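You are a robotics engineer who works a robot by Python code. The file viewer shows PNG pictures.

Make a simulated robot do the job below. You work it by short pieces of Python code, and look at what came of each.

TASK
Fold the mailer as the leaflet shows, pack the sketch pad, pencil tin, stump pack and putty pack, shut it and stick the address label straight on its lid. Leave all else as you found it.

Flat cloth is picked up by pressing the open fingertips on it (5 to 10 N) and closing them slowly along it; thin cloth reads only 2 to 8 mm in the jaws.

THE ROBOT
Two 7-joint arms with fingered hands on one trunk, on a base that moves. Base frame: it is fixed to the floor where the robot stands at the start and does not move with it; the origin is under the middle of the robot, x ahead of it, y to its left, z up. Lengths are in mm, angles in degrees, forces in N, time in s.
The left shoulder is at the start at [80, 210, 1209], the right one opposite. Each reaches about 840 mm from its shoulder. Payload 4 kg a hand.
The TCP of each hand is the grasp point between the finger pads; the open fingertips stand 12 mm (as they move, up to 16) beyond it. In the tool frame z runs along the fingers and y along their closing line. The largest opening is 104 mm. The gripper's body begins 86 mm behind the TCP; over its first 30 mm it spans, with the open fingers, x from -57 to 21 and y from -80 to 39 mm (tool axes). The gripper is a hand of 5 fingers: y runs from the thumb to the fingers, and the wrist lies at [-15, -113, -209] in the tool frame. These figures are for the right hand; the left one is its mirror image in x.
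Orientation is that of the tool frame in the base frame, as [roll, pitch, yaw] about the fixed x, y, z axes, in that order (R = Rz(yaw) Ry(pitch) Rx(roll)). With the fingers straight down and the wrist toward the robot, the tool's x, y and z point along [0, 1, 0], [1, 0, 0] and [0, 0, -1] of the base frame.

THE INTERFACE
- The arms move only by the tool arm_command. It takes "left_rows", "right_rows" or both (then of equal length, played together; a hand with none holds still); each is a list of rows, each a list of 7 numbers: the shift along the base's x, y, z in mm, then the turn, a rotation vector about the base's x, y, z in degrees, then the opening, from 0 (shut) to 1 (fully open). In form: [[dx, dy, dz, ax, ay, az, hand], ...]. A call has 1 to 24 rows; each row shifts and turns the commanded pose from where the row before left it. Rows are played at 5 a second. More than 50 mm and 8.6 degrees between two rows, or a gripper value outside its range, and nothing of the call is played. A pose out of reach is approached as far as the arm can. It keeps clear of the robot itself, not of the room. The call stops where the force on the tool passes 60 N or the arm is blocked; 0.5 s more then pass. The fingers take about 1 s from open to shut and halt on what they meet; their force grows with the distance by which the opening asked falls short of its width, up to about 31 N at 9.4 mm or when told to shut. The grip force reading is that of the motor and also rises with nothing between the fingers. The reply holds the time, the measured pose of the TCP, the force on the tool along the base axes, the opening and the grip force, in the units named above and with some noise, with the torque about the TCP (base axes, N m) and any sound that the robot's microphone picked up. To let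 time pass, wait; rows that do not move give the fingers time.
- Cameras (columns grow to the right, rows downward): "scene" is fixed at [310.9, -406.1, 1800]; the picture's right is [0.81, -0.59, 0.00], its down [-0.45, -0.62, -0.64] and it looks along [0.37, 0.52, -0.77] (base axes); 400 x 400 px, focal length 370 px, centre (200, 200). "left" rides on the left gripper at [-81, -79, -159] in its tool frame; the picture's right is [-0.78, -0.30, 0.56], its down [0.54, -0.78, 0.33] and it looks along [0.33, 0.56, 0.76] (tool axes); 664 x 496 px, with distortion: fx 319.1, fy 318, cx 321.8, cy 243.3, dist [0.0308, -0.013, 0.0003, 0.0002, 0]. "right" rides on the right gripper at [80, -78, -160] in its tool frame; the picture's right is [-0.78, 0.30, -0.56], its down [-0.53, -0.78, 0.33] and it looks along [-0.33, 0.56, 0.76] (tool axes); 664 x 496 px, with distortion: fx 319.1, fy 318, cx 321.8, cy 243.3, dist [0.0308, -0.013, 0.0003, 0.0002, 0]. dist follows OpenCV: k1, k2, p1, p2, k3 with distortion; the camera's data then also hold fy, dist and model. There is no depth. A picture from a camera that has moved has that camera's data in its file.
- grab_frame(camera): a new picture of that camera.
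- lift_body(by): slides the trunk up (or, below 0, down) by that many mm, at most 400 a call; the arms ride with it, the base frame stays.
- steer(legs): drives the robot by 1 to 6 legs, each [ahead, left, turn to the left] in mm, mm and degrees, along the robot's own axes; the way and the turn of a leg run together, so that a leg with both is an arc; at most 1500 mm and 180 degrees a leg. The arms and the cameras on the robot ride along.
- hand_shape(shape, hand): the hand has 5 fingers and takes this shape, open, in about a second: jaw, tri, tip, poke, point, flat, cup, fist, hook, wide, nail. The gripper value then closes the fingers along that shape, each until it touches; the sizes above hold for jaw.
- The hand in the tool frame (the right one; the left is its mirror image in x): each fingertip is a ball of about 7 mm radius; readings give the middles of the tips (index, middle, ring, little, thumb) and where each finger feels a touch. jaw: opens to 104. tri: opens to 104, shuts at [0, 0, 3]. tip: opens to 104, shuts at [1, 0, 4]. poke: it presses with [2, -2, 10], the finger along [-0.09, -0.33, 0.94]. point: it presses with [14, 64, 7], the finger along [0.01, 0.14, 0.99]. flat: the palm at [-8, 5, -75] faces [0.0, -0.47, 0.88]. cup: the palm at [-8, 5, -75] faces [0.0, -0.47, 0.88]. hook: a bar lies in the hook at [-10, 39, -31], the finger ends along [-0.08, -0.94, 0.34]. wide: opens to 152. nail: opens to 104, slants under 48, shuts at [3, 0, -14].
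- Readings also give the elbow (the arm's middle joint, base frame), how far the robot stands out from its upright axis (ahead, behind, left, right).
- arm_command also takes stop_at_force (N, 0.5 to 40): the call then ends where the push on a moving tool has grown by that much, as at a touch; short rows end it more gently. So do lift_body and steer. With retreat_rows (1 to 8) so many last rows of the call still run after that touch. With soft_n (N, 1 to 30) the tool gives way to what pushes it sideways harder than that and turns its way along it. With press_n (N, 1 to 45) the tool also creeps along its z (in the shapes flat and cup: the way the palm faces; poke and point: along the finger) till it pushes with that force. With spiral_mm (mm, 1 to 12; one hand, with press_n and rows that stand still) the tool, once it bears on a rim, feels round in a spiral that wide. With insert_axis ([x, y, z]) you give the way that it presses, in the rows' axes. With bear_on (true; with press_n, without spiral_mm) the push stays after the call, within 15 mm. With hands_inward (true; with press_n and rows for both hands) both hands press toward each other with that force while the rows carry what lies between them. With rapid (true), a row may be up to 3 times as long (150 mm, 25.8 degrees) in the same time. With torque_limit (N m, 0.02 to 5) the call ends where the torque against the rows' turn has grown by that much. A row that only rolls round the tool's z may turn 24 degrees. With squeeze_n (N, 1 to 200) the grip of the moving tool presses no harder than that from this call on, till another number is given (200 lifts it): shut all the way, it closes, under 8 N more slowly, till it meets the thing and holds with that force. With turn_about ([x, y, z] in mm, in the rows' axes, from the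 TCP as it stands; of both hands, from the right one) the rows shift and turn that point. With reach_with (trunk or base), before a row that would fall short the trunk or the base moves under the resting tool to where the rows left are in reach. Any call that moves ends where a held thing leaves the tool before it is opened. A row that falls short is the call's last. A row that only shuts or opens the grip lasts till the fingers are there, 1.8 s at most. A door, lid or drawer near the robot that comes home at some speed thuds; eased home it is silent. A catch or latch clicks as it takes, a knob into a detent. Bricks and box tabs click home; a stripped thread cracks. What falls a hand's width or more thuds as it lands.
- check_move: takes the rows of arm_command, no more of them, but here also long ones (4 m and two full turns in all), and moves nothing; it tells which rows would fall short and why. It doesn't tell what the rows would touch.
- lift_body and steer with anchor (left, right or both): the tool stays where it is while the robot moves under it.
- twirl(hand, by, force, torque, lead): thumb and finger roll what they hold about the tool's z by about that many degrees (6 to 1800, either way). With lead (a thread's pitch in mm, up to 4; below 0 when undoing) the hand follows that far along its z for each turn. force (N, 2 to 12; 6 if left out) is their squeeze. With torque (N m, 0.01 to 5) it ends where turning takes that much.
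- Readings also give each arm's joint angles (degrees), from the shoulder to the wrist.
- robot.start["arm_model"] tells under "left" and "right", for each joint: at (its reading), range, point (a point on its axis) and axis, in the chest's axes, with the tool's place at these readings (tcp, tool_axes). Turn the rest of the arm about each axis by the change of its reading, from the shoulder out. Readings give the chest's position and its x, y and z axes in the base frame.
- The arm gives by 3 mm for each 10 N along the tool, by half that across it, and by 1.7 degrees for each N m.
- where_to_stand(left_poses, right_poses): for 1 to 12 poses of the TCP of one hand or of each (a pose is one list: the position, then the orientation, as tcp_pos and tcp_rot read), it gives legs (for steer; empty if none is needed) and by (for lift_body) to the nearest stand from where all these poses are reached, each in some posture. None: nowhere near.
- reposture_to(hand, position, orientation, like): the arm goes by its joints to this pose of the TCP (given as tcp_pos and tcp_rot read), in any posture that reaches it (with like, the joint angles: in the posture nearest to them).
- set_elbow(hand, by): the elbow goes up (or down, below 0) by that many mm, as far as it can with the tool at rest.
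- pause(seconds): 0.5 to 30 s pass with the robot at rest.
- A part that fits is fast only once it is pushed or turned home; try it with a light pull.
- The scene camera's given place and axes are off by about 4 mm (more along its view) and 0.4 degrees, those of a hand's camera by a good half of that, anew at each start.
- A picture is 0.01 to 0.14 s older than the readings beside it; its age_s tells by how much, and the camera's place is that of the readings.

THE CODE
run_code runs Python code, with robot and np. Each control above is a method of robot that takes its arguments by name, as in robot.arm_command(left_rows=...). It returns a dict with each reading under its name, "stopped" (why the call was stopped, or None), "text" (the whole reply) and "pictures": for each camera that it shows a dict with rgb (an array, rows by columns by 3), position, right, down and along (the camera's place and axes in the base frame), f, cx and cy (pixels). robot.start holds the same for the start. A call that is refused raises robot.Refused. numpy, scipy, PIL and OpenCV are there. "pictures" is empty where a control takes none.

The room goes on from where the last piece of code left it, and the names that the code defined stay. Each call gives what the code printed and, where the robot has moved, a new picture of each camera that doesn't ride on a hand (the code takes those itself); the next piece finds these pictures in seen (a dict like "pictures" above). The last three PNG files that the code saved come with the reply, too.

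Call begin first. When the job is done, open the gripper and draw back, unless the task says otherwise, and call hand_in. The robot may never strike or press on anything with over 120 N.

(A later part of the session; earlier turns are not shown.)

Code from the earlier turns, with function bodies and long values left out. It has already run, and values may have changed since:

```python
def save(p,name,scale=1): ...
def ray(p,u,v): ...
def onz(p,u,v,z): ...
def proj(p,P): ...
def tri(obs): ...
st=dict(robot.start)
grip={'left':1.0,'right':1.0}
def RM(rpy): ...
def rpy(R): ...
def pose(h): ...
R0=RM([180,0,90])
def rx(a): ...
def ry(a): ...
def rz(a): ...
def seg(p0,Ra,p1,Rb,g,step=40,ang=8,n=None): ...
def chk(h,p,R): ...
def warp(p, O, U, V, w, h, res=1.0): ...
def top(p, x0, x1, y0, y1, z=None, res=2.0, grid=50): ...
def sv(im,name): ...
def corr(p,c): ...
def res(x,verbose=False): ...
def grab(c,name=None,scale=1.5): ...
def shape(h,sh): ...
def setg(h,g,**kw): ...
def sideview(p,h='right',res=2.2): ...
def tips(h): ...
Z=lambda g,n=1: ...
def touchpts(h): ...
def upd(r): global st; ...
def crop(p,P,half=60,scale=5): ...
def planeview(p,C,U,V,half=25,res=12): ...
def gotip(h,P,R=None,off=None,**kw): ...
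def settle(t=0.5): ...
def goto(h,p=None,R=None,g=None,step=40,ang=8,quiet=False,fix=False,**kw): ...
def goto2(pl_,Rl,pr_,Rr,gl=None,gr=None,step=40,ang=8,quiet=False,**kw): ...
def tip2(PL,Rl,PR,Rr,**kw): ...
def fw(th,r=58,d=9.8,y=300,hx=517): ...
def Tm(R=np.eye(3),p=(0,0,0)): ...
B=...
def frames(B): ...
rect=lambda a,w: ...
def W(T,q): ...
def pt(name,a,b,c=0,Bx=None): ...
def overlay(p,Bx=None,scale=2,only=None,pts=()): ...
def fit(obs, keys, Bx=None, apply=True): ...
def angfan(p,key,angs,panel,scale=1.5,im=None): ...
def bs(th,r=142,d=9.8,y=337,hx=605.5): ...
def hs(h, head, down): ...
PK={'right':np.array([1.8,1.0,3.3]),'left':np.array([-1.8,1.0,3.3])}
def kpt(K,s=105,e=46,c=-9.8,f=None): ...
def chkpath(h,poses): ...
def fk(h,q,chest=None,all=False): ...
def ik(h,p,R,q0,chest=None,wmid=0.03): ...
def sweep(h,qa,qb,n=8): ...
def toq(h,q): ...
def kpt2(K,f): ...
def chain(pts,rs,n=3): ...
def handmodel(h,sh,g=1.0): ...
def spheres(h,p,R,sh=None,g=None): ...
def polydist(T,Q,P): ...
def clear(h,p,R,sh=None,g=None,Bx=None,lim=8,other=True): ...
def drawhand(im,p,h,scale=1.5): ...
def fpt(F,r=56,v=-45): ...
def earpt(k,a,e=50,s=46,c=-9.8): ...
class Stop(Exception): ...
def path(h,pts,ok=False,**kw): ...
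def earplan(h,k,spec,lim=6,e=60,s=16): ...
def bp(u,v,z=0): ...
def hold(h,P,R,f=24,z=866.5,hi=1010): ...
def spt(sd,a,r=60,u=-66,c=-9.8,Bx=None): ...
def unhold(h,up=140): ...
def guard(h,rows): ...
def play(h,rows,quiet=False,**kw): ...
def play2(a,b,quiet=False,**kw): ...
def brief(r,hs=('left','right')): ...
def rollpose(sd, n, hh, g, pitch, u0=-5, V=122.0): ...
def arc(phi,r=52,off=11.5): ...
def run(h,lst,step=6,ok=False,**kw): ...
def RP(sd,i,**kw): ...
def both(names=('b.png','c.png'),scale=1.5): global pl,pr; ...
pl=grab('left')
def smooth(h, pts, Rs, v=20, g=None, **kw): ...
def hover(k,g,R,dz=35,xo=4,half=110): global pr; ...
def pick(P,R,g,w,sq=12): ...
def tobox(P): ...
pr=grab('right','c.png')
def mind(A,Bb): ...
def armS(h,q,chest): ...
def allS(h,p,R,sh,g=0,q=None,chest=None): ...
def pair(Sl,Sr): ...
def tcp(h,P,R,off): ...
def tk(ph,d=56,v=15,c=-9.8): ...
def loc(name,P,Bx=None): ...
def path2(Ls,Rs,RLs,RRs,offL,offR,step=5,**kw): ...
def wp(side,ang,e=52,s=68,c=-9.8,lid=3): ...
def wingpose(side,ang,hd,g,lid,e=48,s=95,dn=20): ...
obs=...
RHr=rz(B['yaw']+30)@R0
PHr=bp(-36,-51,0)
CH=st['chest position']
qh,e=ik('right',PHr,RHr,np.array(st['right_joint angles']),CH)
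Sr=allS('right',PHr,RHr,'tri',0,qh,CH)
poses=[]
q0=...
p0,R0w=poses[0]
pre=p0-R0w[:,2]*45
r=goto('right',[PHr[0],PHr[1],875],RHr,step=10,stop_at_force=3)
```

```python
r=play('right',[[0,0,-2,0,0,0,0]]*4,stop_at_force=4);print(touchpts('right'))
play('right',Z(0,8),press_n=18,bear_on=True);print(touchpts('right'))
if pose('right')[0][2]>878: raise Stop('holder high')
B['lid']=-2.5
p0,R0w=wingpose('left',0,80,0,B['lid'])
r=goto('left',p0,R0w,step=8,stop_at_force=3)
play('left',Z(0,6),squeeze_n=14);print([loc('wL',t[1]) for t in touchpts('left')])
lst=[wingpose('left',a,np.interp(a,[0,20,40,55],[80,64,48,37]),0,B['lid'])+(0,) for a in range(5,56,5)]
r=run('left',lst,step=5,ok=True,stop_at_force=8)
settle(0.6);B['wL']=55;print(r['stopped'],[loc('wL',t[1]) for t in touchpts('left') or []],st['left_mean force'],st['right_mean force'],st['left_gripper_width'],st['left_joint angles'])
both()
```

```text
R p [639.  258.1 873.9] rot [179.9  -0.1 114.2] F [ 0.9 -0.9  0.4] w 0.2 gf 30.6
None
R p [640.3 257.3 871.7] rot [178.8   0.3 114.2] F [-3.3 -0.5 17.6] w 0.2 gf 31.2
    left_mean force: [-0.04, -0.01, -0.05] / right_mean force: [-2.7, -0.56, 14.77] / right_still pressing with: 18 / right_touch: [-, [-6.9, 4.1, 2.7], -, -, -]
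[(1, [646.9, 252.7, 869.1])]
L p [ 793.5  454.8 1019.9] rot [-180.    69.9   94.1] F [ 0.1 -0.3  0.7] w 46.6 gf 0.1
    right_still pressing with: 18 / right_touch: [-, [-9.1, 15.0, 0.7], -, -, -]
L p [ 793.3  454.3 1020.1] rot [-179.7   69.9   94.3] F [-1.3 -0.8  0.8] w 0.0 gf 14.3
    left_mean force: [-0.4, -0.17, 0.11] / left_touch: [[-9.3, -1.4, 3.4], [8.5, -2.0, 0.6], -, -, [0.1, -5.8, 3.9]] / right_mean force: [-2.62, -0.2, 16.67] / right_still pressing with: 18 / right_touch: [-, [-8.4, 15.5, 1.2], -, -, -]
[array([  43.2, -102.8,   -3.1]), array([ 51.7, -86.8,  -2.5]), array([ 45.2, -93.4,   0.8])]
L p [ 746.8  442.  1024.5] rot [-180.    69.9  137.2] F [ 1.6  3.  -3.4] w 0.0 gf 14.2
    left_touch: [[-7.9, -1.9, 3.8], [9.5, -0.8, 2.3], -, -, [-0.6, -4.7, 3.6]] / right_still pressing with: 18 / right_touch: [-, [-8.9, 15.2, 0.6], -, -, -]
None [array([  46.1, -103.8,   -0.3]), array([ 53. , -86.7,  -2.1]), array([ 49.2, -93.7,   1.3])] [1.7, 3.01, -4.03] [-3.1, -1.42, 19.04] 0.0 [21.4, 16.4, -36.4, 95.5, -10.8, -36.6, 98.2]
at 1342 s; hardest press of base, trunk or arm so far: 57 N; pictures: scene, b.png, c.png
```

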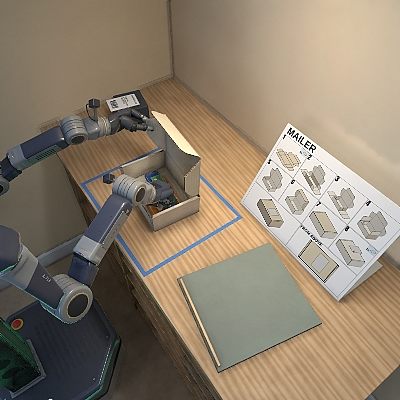

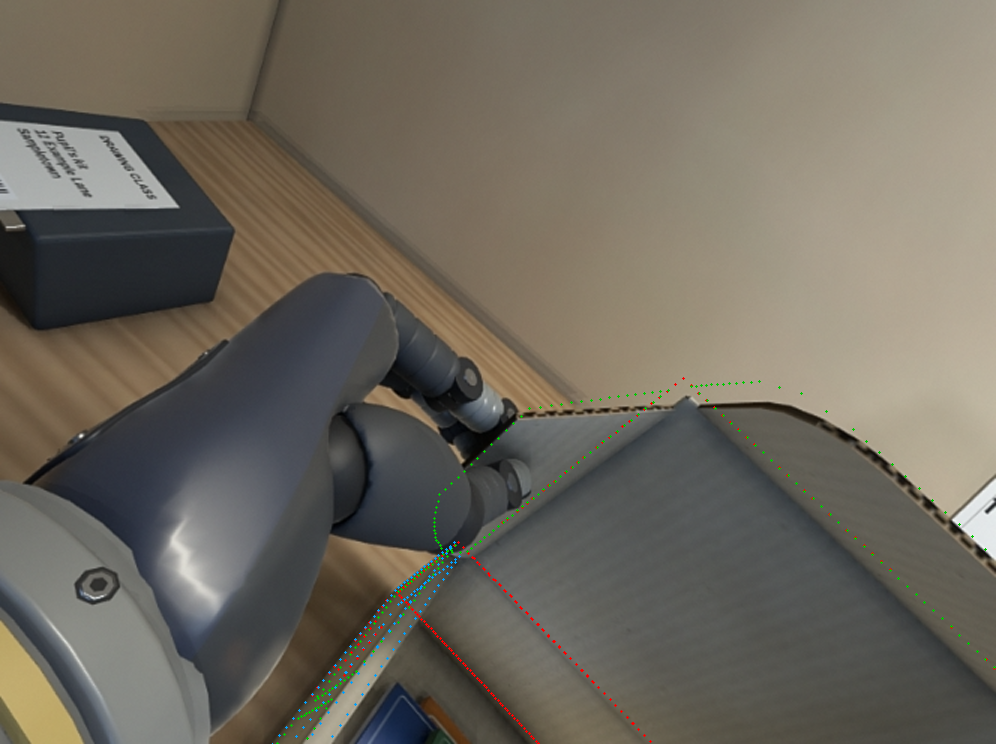

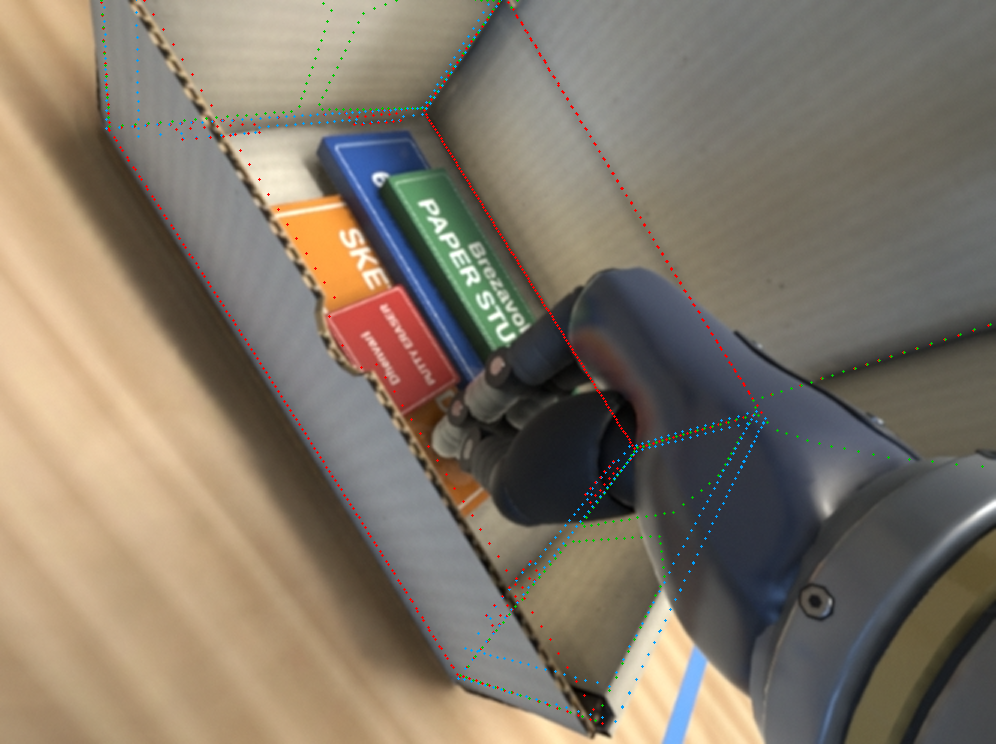

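```python
hdL=lambda a:np.interp(a,[55,80,100],[37,30,28])
lst=[]
for a in range(60,103,4):
    g=float(np.interp(a,[55,70],[0.03,0.22]));lst.append(wingpose('left',a,hdL(a),g,B['lid'],e=46)+(g,))
r=run('left',lst,step=5,ok=True,stop_at_force=8,squeeze_n=200)
settle(0.8);B['wL']=100;print(r['stopped'],[loc('wL',t[1]) for t in touchpts('left') or []],st['left_mean force'],st['right_mean force'])
pl=grab('left');sv(angfan(pl,'wL',[95,100,105,110],'wL'),'a.png')
lst=[]
for a in range(96,61,-6):
    g=float(np.interp(a,[62,100],[0.5,0.22]));lst.append(wingpose('left',a,hdL(a),g,B['lid'],e=46)+(g,))
r=run('left',lst,step=6,ok=True,stop_at_force=5)
p_,R_=pose('left')
goto('left',p_-R_[:,2]*60,R_,step=12,stop_at_force=4,quiet=True)
B['wL']=74;both();print(pose('left')[0],st['left_joint angles'],st['left_elbow'])
sv(angfan(pl,'wL',[65,70,75,80],'wL'),'b.png')
```

```text
L p [ 727.9  394.3 1026.7] rot [-180.    70.3  146. ] F [0.5 3.6 0. ] w 21.2 gf 0.1
    left_touch: [[-11.6, 15.9, 9.6], -, -, -, -] / right_still pressing with: 18 / right_touch: [-, [-8.2, 15.3, 0.6], -, -, -]
None [array([  37.8, -105.6,    2.6])] [0.6, 2.3, 0.15] [-1.98, -0.84, 16.97]
L p [ 727.5  410.7 1024.9] rot [179.9  69.8 140.2] F [0.  0.  0.5] w 46.7 gf 0.1
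    right_still pressing with: 18 / right_touch: [-, [-8.4, 15.0, 0.8], -, -, -]
[ 685.1  447.2 1045.8] [18.9, 5.0, -32.6, 110.3, -16.9, -42.7, 96.3] [202.1, 556.8, 960.0]
at 1353 s; hardest press of base, trunk or arm so far: 57 N; pictures: scene, a.png, c.png, b.png
```

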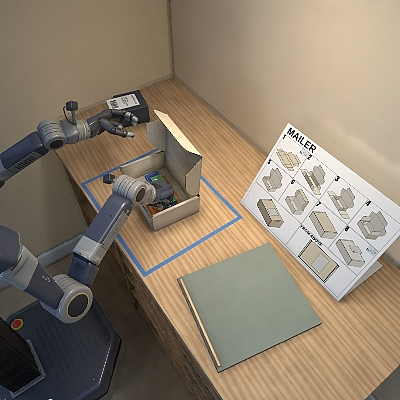

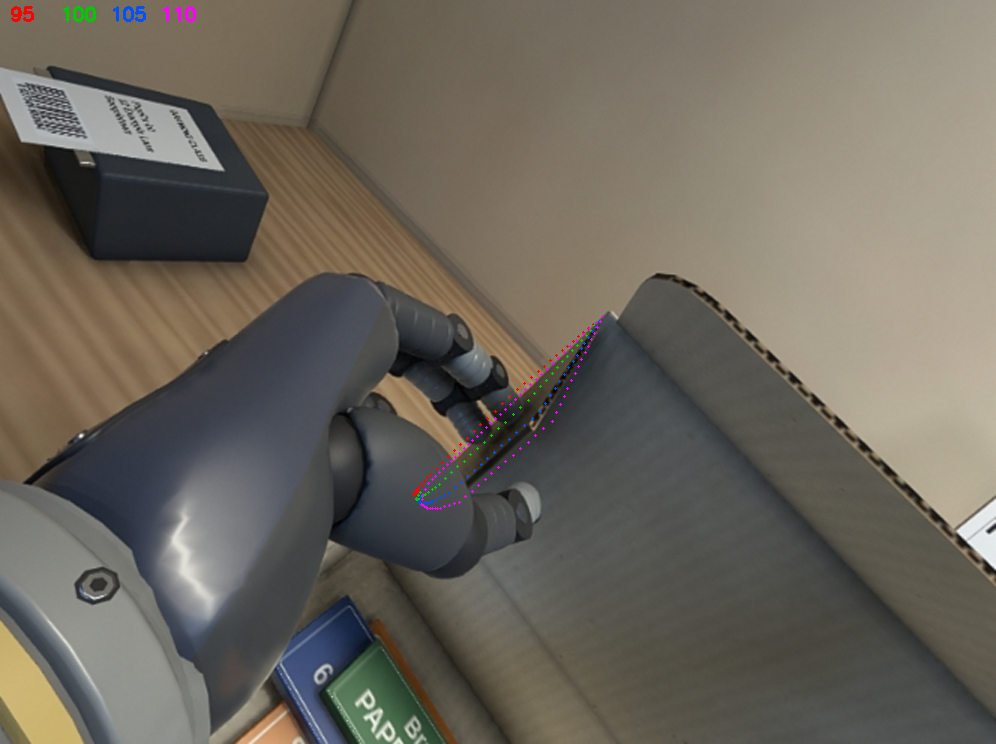

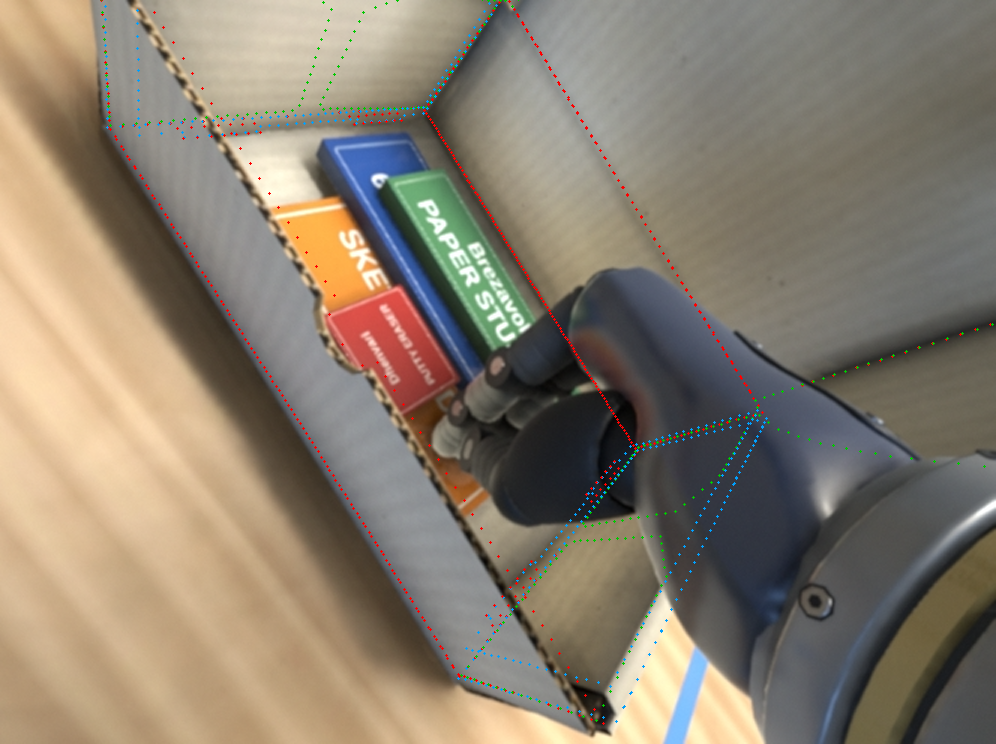

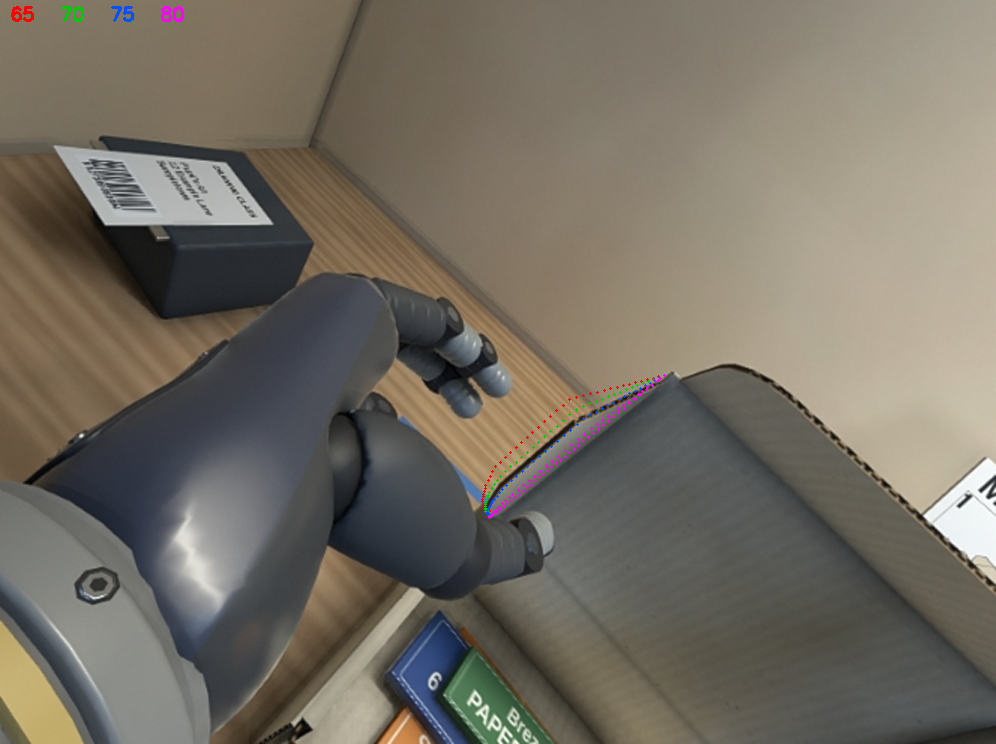

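```python
play('right',[[0,0,5,0,0,0,0]]*2+[[0,0,18,0,0,0,0]]*5,quiet=True)
smooth('right',[(620,170,1020)],[RHr],v=25)
CH=st['chest position']
def wq(side,lid,ang,e=40,s=110,c=-9.8):
    nm='wR' if side=='right' else 'wL'
    return pt(nm,e,s if side=='right' else -s,c,dict(B,lid=lid,**{nm:ang}))
for hd,dn in((70,35),(65,45)):
  print(hd,dn)
  Rw={'right':hs('right',hd+B['yaw'],dn),'left':hs('left',-hd+B['yaw'],dn)}
  for h in('right','left'):
    q0=np.array(st[h+'_joint angles'])
    for lid,ang in((-3,72),(-3,97),(30,97),(55,97)):
        Bx=dict(B,lid=lid,wL=ang,wR=ang);p_=tcp(h,wq(h,lid,ang),Rw[h],PK);q0,e=ik(h,p_,Rw[h],q0,CH)
        print('  ',h,lid,p_.round(),q0.round(),round(e,1),clear(h,p_,Rw[h],'poke',0,Bx,other=False))
both()
```

```text
R p [ 620.   169.8 1021.4] rot [-179.9   -0.2  114.1] F [-0.6 -0.6  0.5] w 0.2 gf 30.7
70 35
   right -3 [ 724.  165. 1039.] [ 32.  26. -26.  96.  37. -60.  44.] 0.0 [('index', 'wR', 0), ('thumb', 'wR', 3)]
   right -3 [ 720.  183. 1040.] [ 34.  26. -32.  97.  35. -59.  48.] 0.0 [('index', 'wR', 0)]
   right 30 [ 663.  189. 1006.] [ 37.  11. -30. 107.  33. -59.  40.] 0.0 [('index', 'wR', 0)]
   right 55 [638. 191. 962.] [ 34.   1. -24. 106.  35. -54.  29.] 0.0 [('index', 'wR', 0)]
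   left -3 [ 752.  434. 1039.] [ 29.  37. -37.  84.  48. -55.  42.] 0.0 [('index', 'wL', 0), ('thumb', 'wL', 3)]
   left -3 [ 745.  417. 1040.] [ 31.  37. -42.  86.  46. -53.  46.] 0.0 [('index', 'wL', 0)]
   left 30 [ 688.  423. 1006.] [ 38.  23. -44.  96.  43. -55.  40.] 0.0 [('index', 'wL', 0)]
   left 55 [662. 426. 962.] [ 39.  13. -39.  97.  43. -53.  29.] 0.0 [('index', 'wL', 0)]
65 45
   right -3 [ 724.  166. 1040.] [ 30.  30. -31.  98.  22. -68.  55.] 0.0 [('index', 'wR', 0), ('thumb', 'wR', 0)]
   right -3 [ 720.  183. 1040.] [ 34.  32. -40. 100.  21. -67.  62.] 0.0 [('index', 'wR', 0)]
   right 30 [ 663.  189. 1006.] [ 37.  16. -40. 110.  16. -66.  55.] 0.0 [('index', 'wR', 0)]
   right 55 [638. 192. 962.] [ 35.   4. -34. 110.  14. -59.  46.] 0.0 [('index', 'wR', 0), ('thumb', 'wR', 8)]
   left -3 [ 752.  433. 1040.] [ 28.  41. -41.  87.  33. -62.  55.] 0.0 [('index', 'wL', 0), ('thumb', 'wL', 0)]
   left -3 [ 744.  417. 1040.] [ 30.  43. -49.  89.  32. -60.  61.] 0.0 [('index', 'wL', 0)]
   left 30 [ 687.  423. 1006.] [ 38.  29. -52. 100.  27. -61.  57.] 0.0 [('index', 'wL', 0)]
   left 55 [662. 426. 962.] [ 39.  16. -48. 102.  24. -57.  46.] 0.0 [('index', 'wL', 0), ('thumb', 'wL', 8)]
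at 1357 s; hardest press of base, trunk or arm so far: 57 N; pictures: scene, b.png, c.png
```

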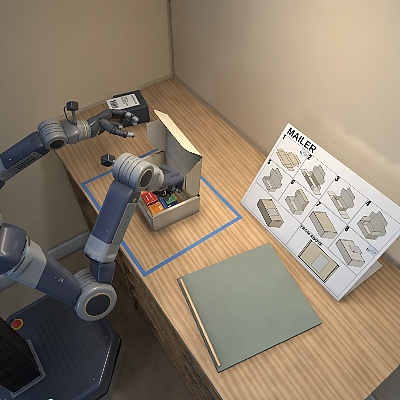

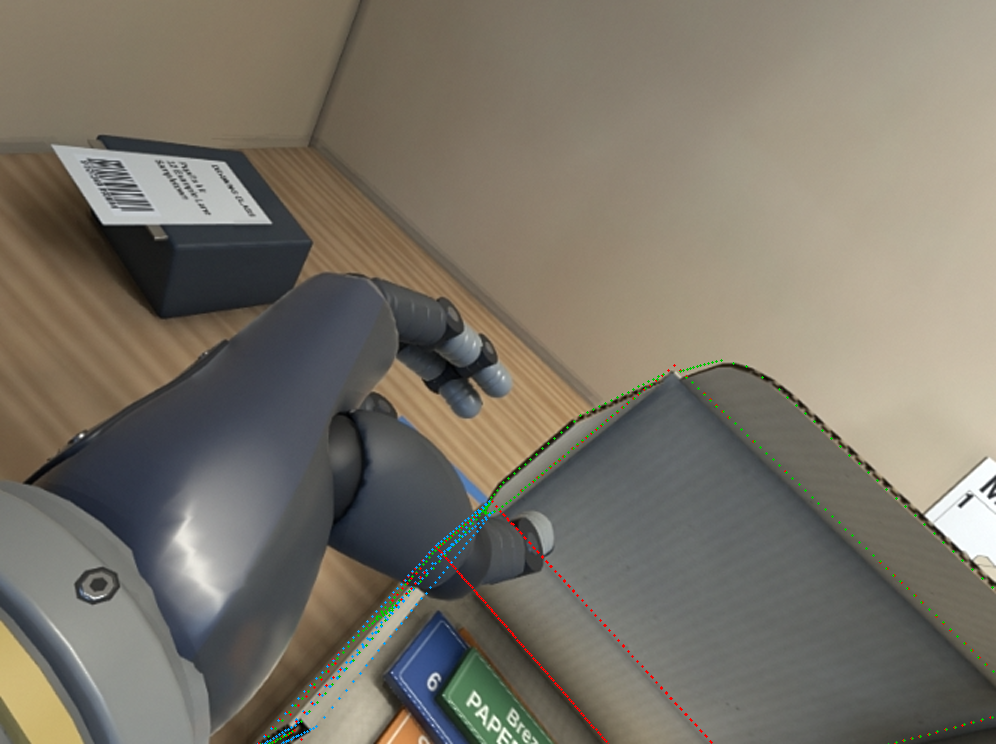

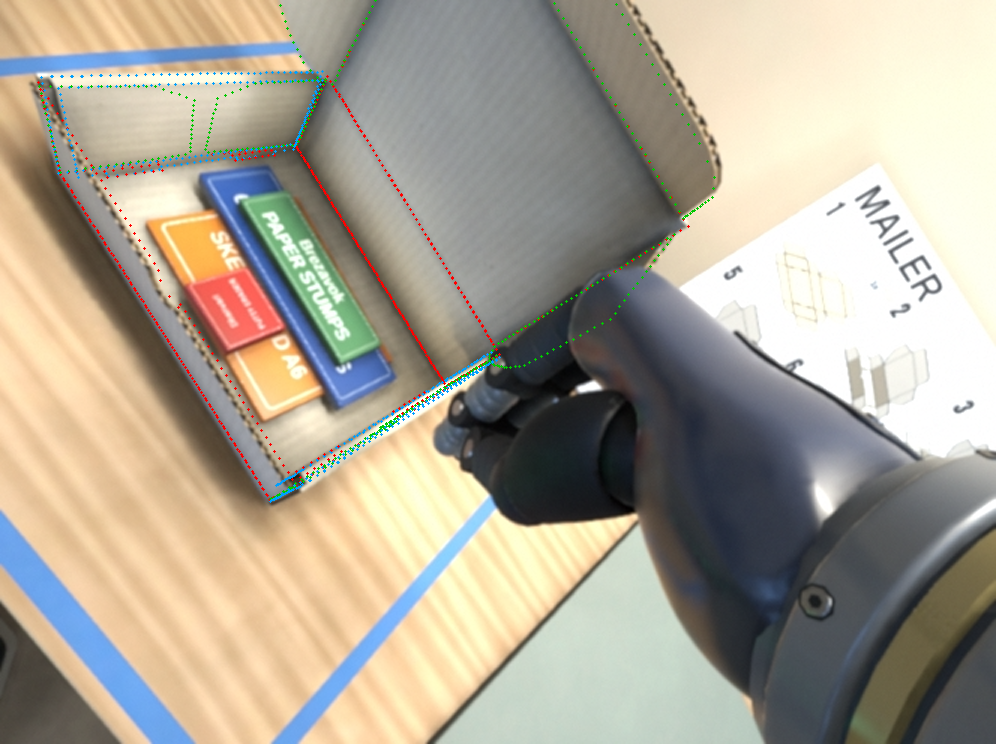

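```python
play('left',[[-8,18,0,0,0,0,grip['left']]]*4,quiet=True)
r=upd(robot.steer(legs=[[-25,-22,0]]));print(st['robot x, y, heading'])
shape('left','poke');shape('right','poke')
Rw={'right':hs('right',77+B['yaw'],28),'left':hs('left',-77+B['yaw'],28)}
st_={h:tcp(h,wq(h,-3,72,c=-28),Rw[h],PK) for h in Rw}
for h in Rw:print(st_[h],clear(h,st_[h],Rw[h]));chkpath(h,[(st_[h]+[-40,-30 if h=='right' else 30,0],Rw[h]),(st_[h],Rw[h]),(tcp(h,wq(h,-3,97),Rw[h],PK),Rw[h]),(tcp(h,wq(h,55,97),Rw[h],PK),Rw[h])])
for h in Rw:smooth(h,[st_[h]+[-40,-30 if h=='right' else 30,0],st_[h]],[Rw[h]]*2,v=25)
both();print(st['left_joint angles'],st['right_joint angles'])
```

```text
[93.1, 310.3, 0.0]
[ 728.5  147.2 1038.1] []
every row is in reach
right 
[ 760.   450.4 1038.1] []
every row is in reach
left 
R p [ 727.9  146.7 1038.4] rot [180.  -62.   71.1] F [-0.5  0.5 -0.5] w 0.2 gf 0.0
L p [ 758.5  448.6 1038.7] rot [179.4  61.9  96.7] F [ 0.   1.1 -0.5] w 0.2 gf 0.1
[24.5, 41.6, -20.5, 66.6, 66.2, -59.8, 16.9] [23.1, 29.4, -12.0, 84.0, 50.7, -59.4, 28.2]
at 1375 s; hardest press of base, trunk or arm so far: 57 N; pictures: scene, b.png, c.png
```

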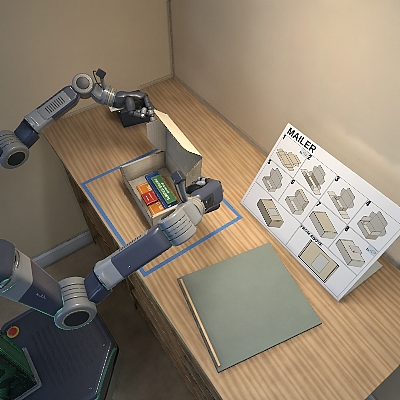

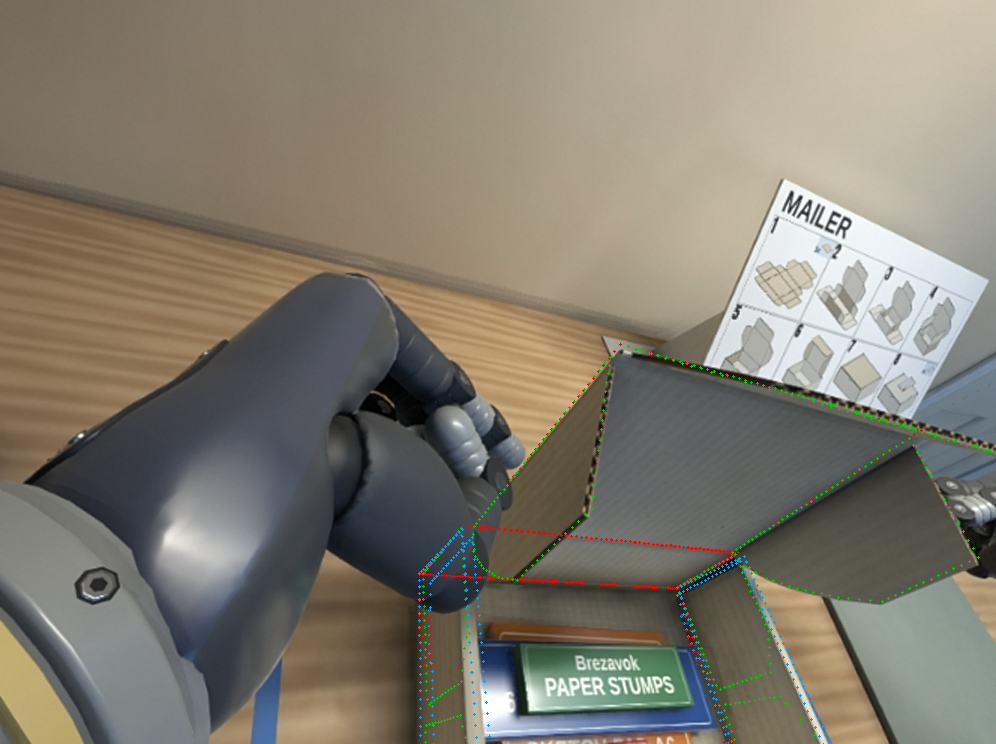

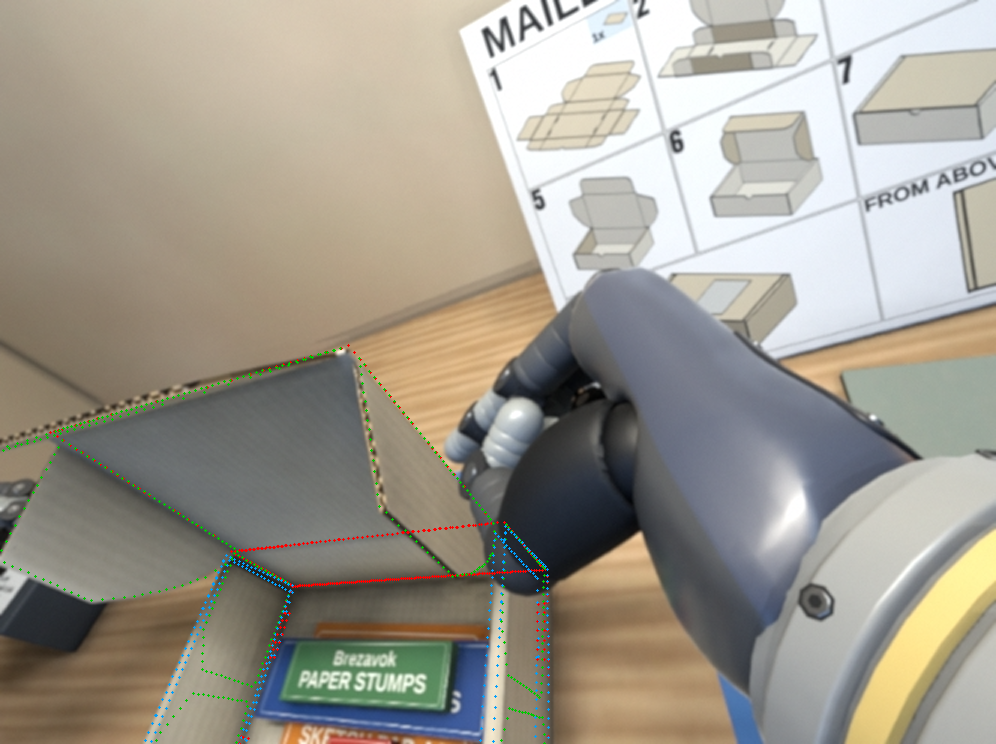

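```python
seq=[(-3,72,-16),(-3,74,-9.8),(-3,80,-9.8),(-3,86,-9.8),(-3,92,-9.8),(-3,96,-9.8)]
r=path2([wq('left',l,a,c=c) for l,a,c in seq],[wq('right',l,a,c=c) for l,a,c in seq],Rw['left'],Rw['right'],PK['left'],PK['right'],step=4,stop_at_force=8)
settle(0.8);B['wL']=B['wR']=96
print(r['stopped'],[loc('wL',t[1]) for t in touchpts('left') or []],[loc('wR',t[1]) for t in touchpts('right') or []],st['left_mean force'],st['right_mean force'])
both()
```

```text
L p [ 746.   420.  1040.2] rot [-179.6   62.3   97.6] F [ 0.7  1.2 -0.6] w 0.2 gf 0.0
R p [ 720.   179.8 1038.3] rot [-180.   -62.    71.4] F [-0.9 -2.4  0.1] w 0.2 gf 0.0
    left_touch: [[-4.2, 4.6, 10.2], -, -, -, -] / right_touch: [[5.3, 4.6, 11.2], -, -, -, -]
None [array([  34.3, -111.3,   -2.9])] [array([ 34.6, 109.1,  -3.6])] [0.44, 1.63, -0.63] [0.01, -2.12, 0.42]
at 1380 s; hardest press of base, trunk or arm so far: 57 N; pictures: scene, b.png, c.png
```

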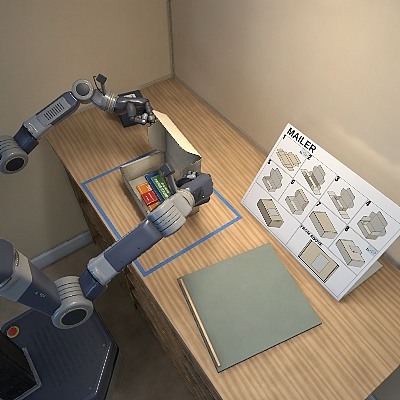

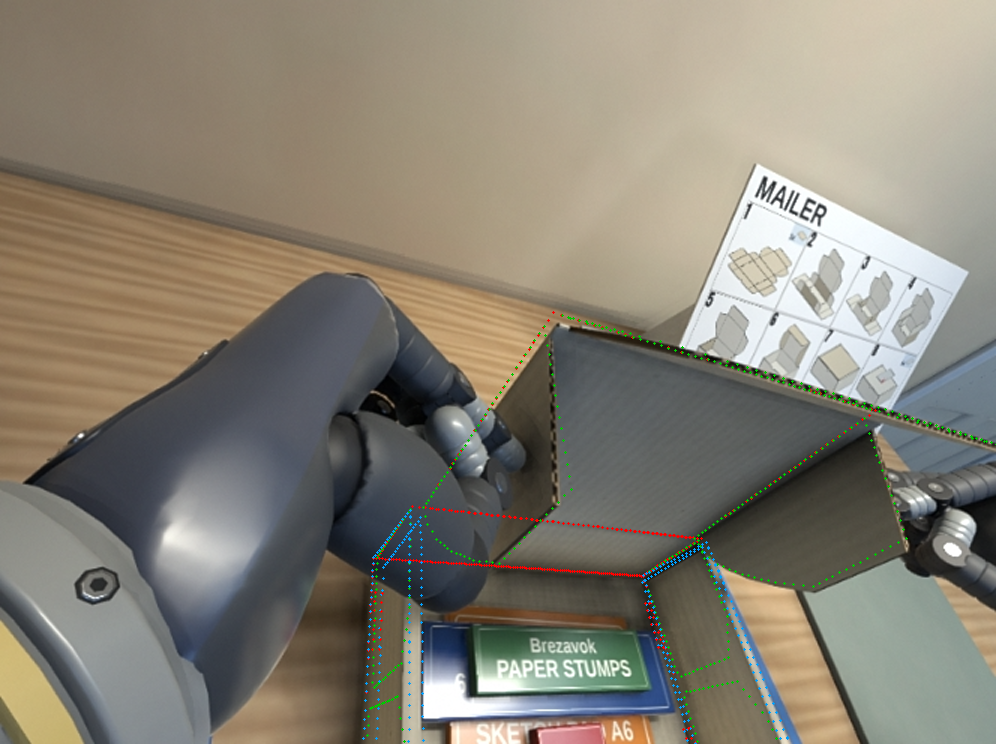

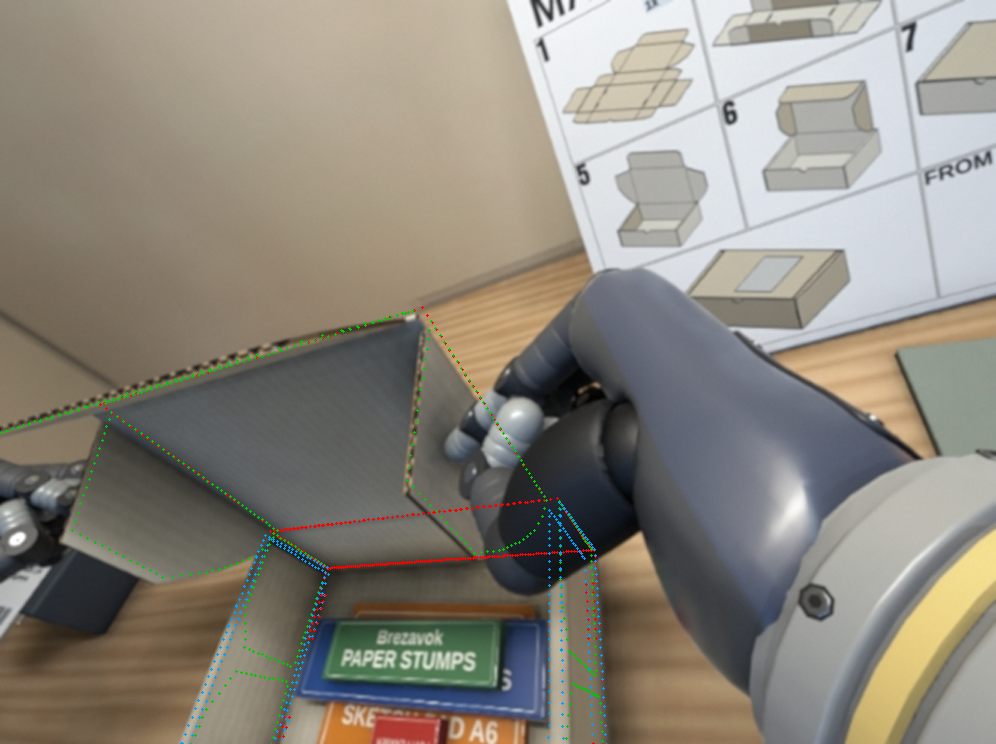

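```python
seq=[(-3,99)]+[(l,99) for l in range(0,31,3)]
r=path2([wq('left',l,a) for l,a in seq],[wq('right',l,a) for l,a in seq],Rw['left'],Rw['right'],PK['left'],PK['right'],step=5,stop_at_force=6)
settle(0.8);B['wL']=B['wR']=97;B['lid']=30
print(r['stopped'],[loc('wL',t[1]) for t in touchpts('left') or []],[loc('wR',t[1]) for t in touchpts('right') or []],st['left_mean force'],st['right_mean force'])
both()
```

```text
L p [ 688.   422.  1003.2] rot [-179.4   61.6   97.2] F [ 0.2 -0.1 -0.3] w 0.2 gf 0.1
R p [ 662.1  190.6 1006.2] rot [-179.7  -62.    70.6] F [0.3 0.2 0.7] w 0.2 gf 0.1
None [] [] [0.04, -0.17, 0.02] [0.02, -0.35, 0.09]
at 1387 s; hardest press of base, trunk or arm so far: 57 N; pictures: scene, b.png, c.png
```

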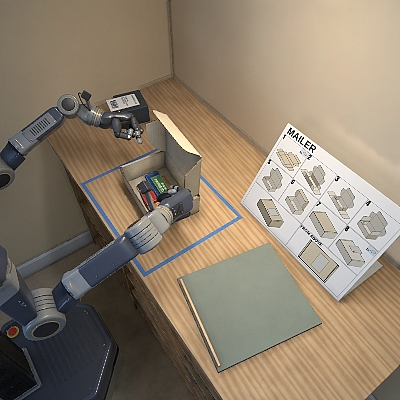

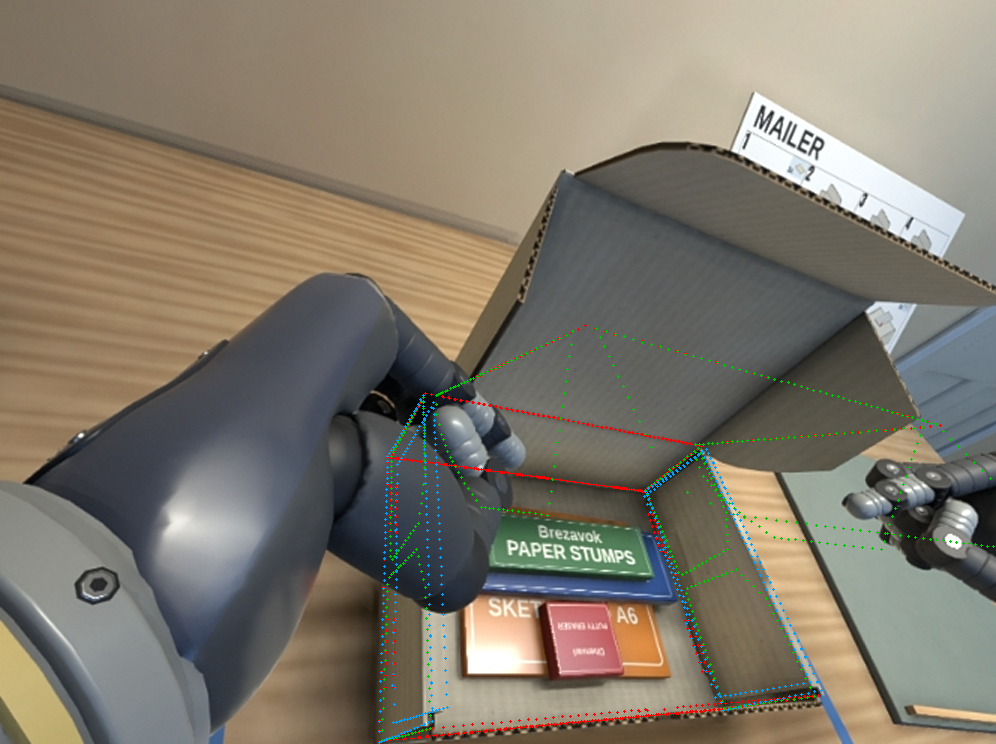

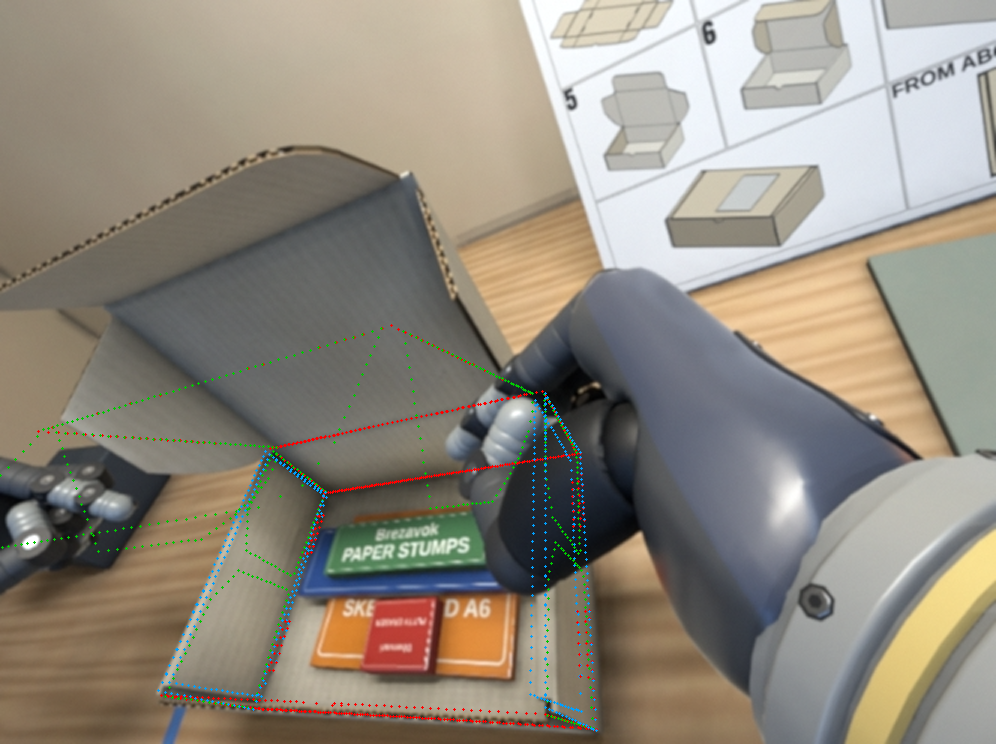

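```python
B['lid']=0;B['wL']=B['wR']=76
obs=[(pl,1.5,'wL',(64,-122,0),(522,298)),(pl,1.5,'wR',(64,122,0),(918,418)),(pl,1.5,'wR',(64,63,0),(832,468)),(pl,1.5,'lid',(151,108,0),(563,174)),(pl,1.5,'wR',(0,144,0),(866,312)),
(pr,1.5,'wR',(64,122,0),(453,298)),(pr,1.5,'wL',(64,-122,0),(62,421)),(pr,1.5,'wL',(64,-63,0),(146,472)),(pr,1.5,'lid',(151,-108,0),(410,175)),(pr,1.5,'wL',(0,-144,0),(113,318)),
(pl,1.5,'F',(71,118,0),(816,697)),(pr,1.5,'F',(71,-118,0),(163,692)),(pl,1.5,'lid',(-2,-108,0),(700,446)),(pr,1.5,'lid',(-2,108,0),(274,450))]
fit(obs,['x','y','yaw','lid','wL','wR'])
sv(overlay(pl,scale=1.5),'b.png');sv(overlay(pr,scale=1.5),'c.png')
for h in Rw:
    for lid,ang in((0,74),(0,98),(55,98)):
        Bx=dict(B,lid=lid,wL=ang,wR=ang);p_=tcp(h,wq(h,lid,ang,e=23,s=118),Rw[h],PK)
        print('  ',h,lid,p_.round(),clear(h,p_,Rw[h],'poke',0,Bx,other=False))
```

```text
{'x': 680.0, 'y': 305.1, 'yaw': -6.2, 'lid': -1.6, 'wL': 74.0, 'wR': 74.0} err [1.8 1.5 4.  0.7 5.4 2.8 1.1 2.9 3.1 4.2 1.5 3.1 4.9 4.5]
   right 0 [ 734.  169. 1045.] [('index', 'wR', 0)]
   right 0 [ 730.  179. 1045.] [('index', 'wR', 0)]
   right 55 [641. 189. 979.] [('index', 'wR', 0)]
   left 0 [ 762.  426. 1045.] [('index', 'wL', 0), ('thumb', 'wL', 8)]
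   left 0 [ 756.  418. 1045.] [('index', 'wL', 0)]
   left 55 [667. 427. 979.] [('index', 'wL', 0)]
at 1387 s; hardest press of base, trunk or arm so far: 57 N; pictures: b.png, c.png
```

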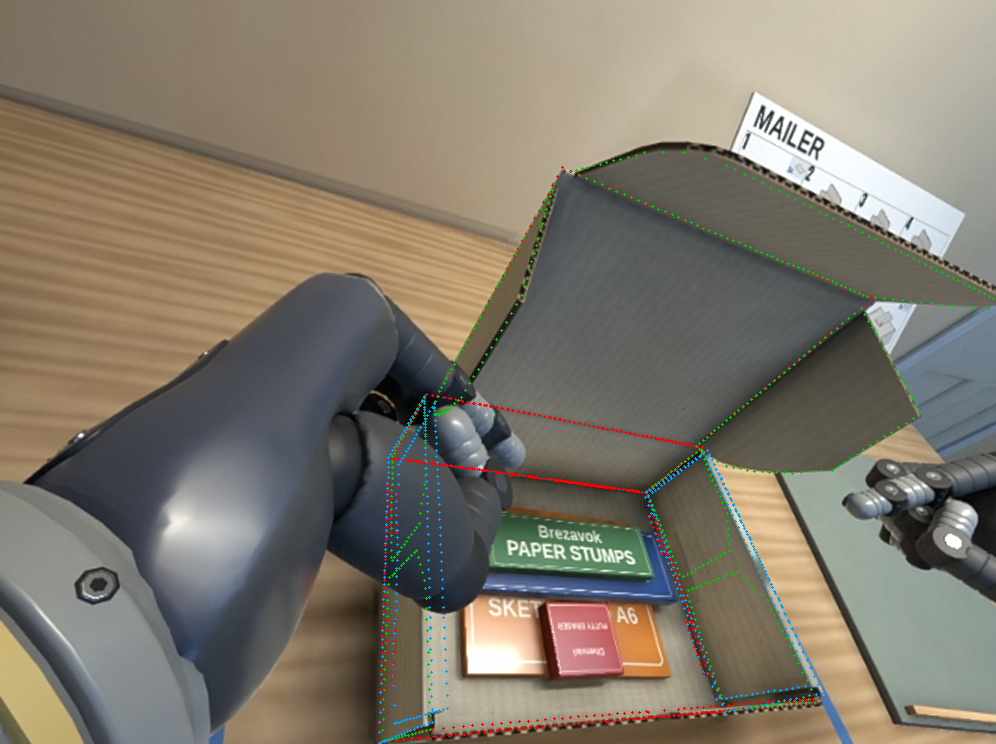

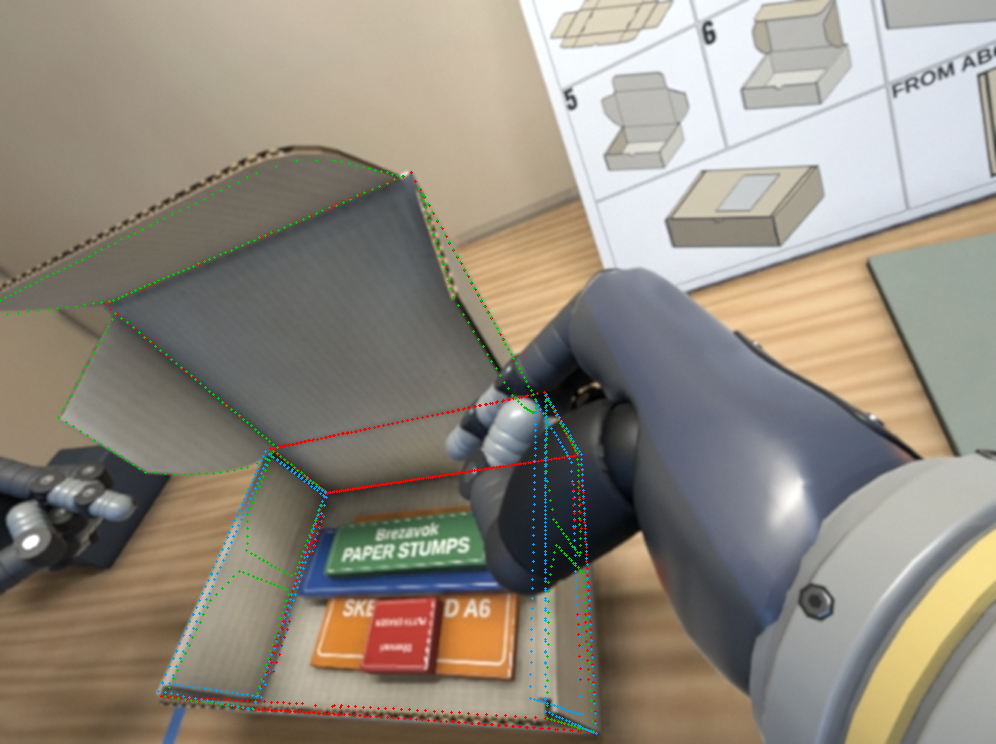

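```python
def out_(h,d=40): 
    return pose(h)[0]+Rw[h]@PK[h]+rz(B['yaw'])@np.array([0,d if h=='left' else -d,0])
l0=B['lid']
L_=[out_('left'),wq('left',l0,74,23,118,-32)];R_=[out_('right'),wq('right',l0,74,23,118,-32)]
path2(L_,R_,Rw['left'],Rw['right'],PK['left'],PK['right'],step=15,quiet=True)
seq=[(l0,74,-16),(l0,74,-9.8),(l0,84,-9.8),(l0,94,-9.8),(l0,102,-9.8)]
r=path2([wq('left',l,a,24,118,c) for l,a,c in seq],[wq('right',l,a,24,118,c) for l,a,c in seq],Rw['left'],Rw['right'],PK['left'],PK['right'],step=3,stop_at_force=10)
settle(0.8);B['wL']=B['wR']=97
def rep():print([loc('wL',t[1]) for t in touchpts('left') or []],[loc('wR',t[1]) for t in touchpts('right') or []],st['left_mean force'],st['right_mean force'])
rep();both()
```

```text
L p [ 758.1  418.5 1046.2] rot [179.5  62.3  96.9] F [0.3 4.2 0.2] w 0.2 gf 0.0
R p [ 730.9  179.7 1045.7] rot [-179.9  -62.    71.1] F [ 0.4 -3.5 -1. ] w 0.2 gf 0.0
    left_touch: [[-4.9, 3.8, 10.8], -, -, -, -] / right_touch: [[5.3, 3.6, 10.2], -, -, -, -]
[array([  18.8, -117.2,   -1.5])] [array([ 22.4, 118.3,  -0.8])] [0.62, 3.36, 0.66] [-0.47, -3.32, -0.92]
at 1395 s; hardest press of base, trunk or arm so far: 57 N; pictures: scene, b.png, c.png
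```

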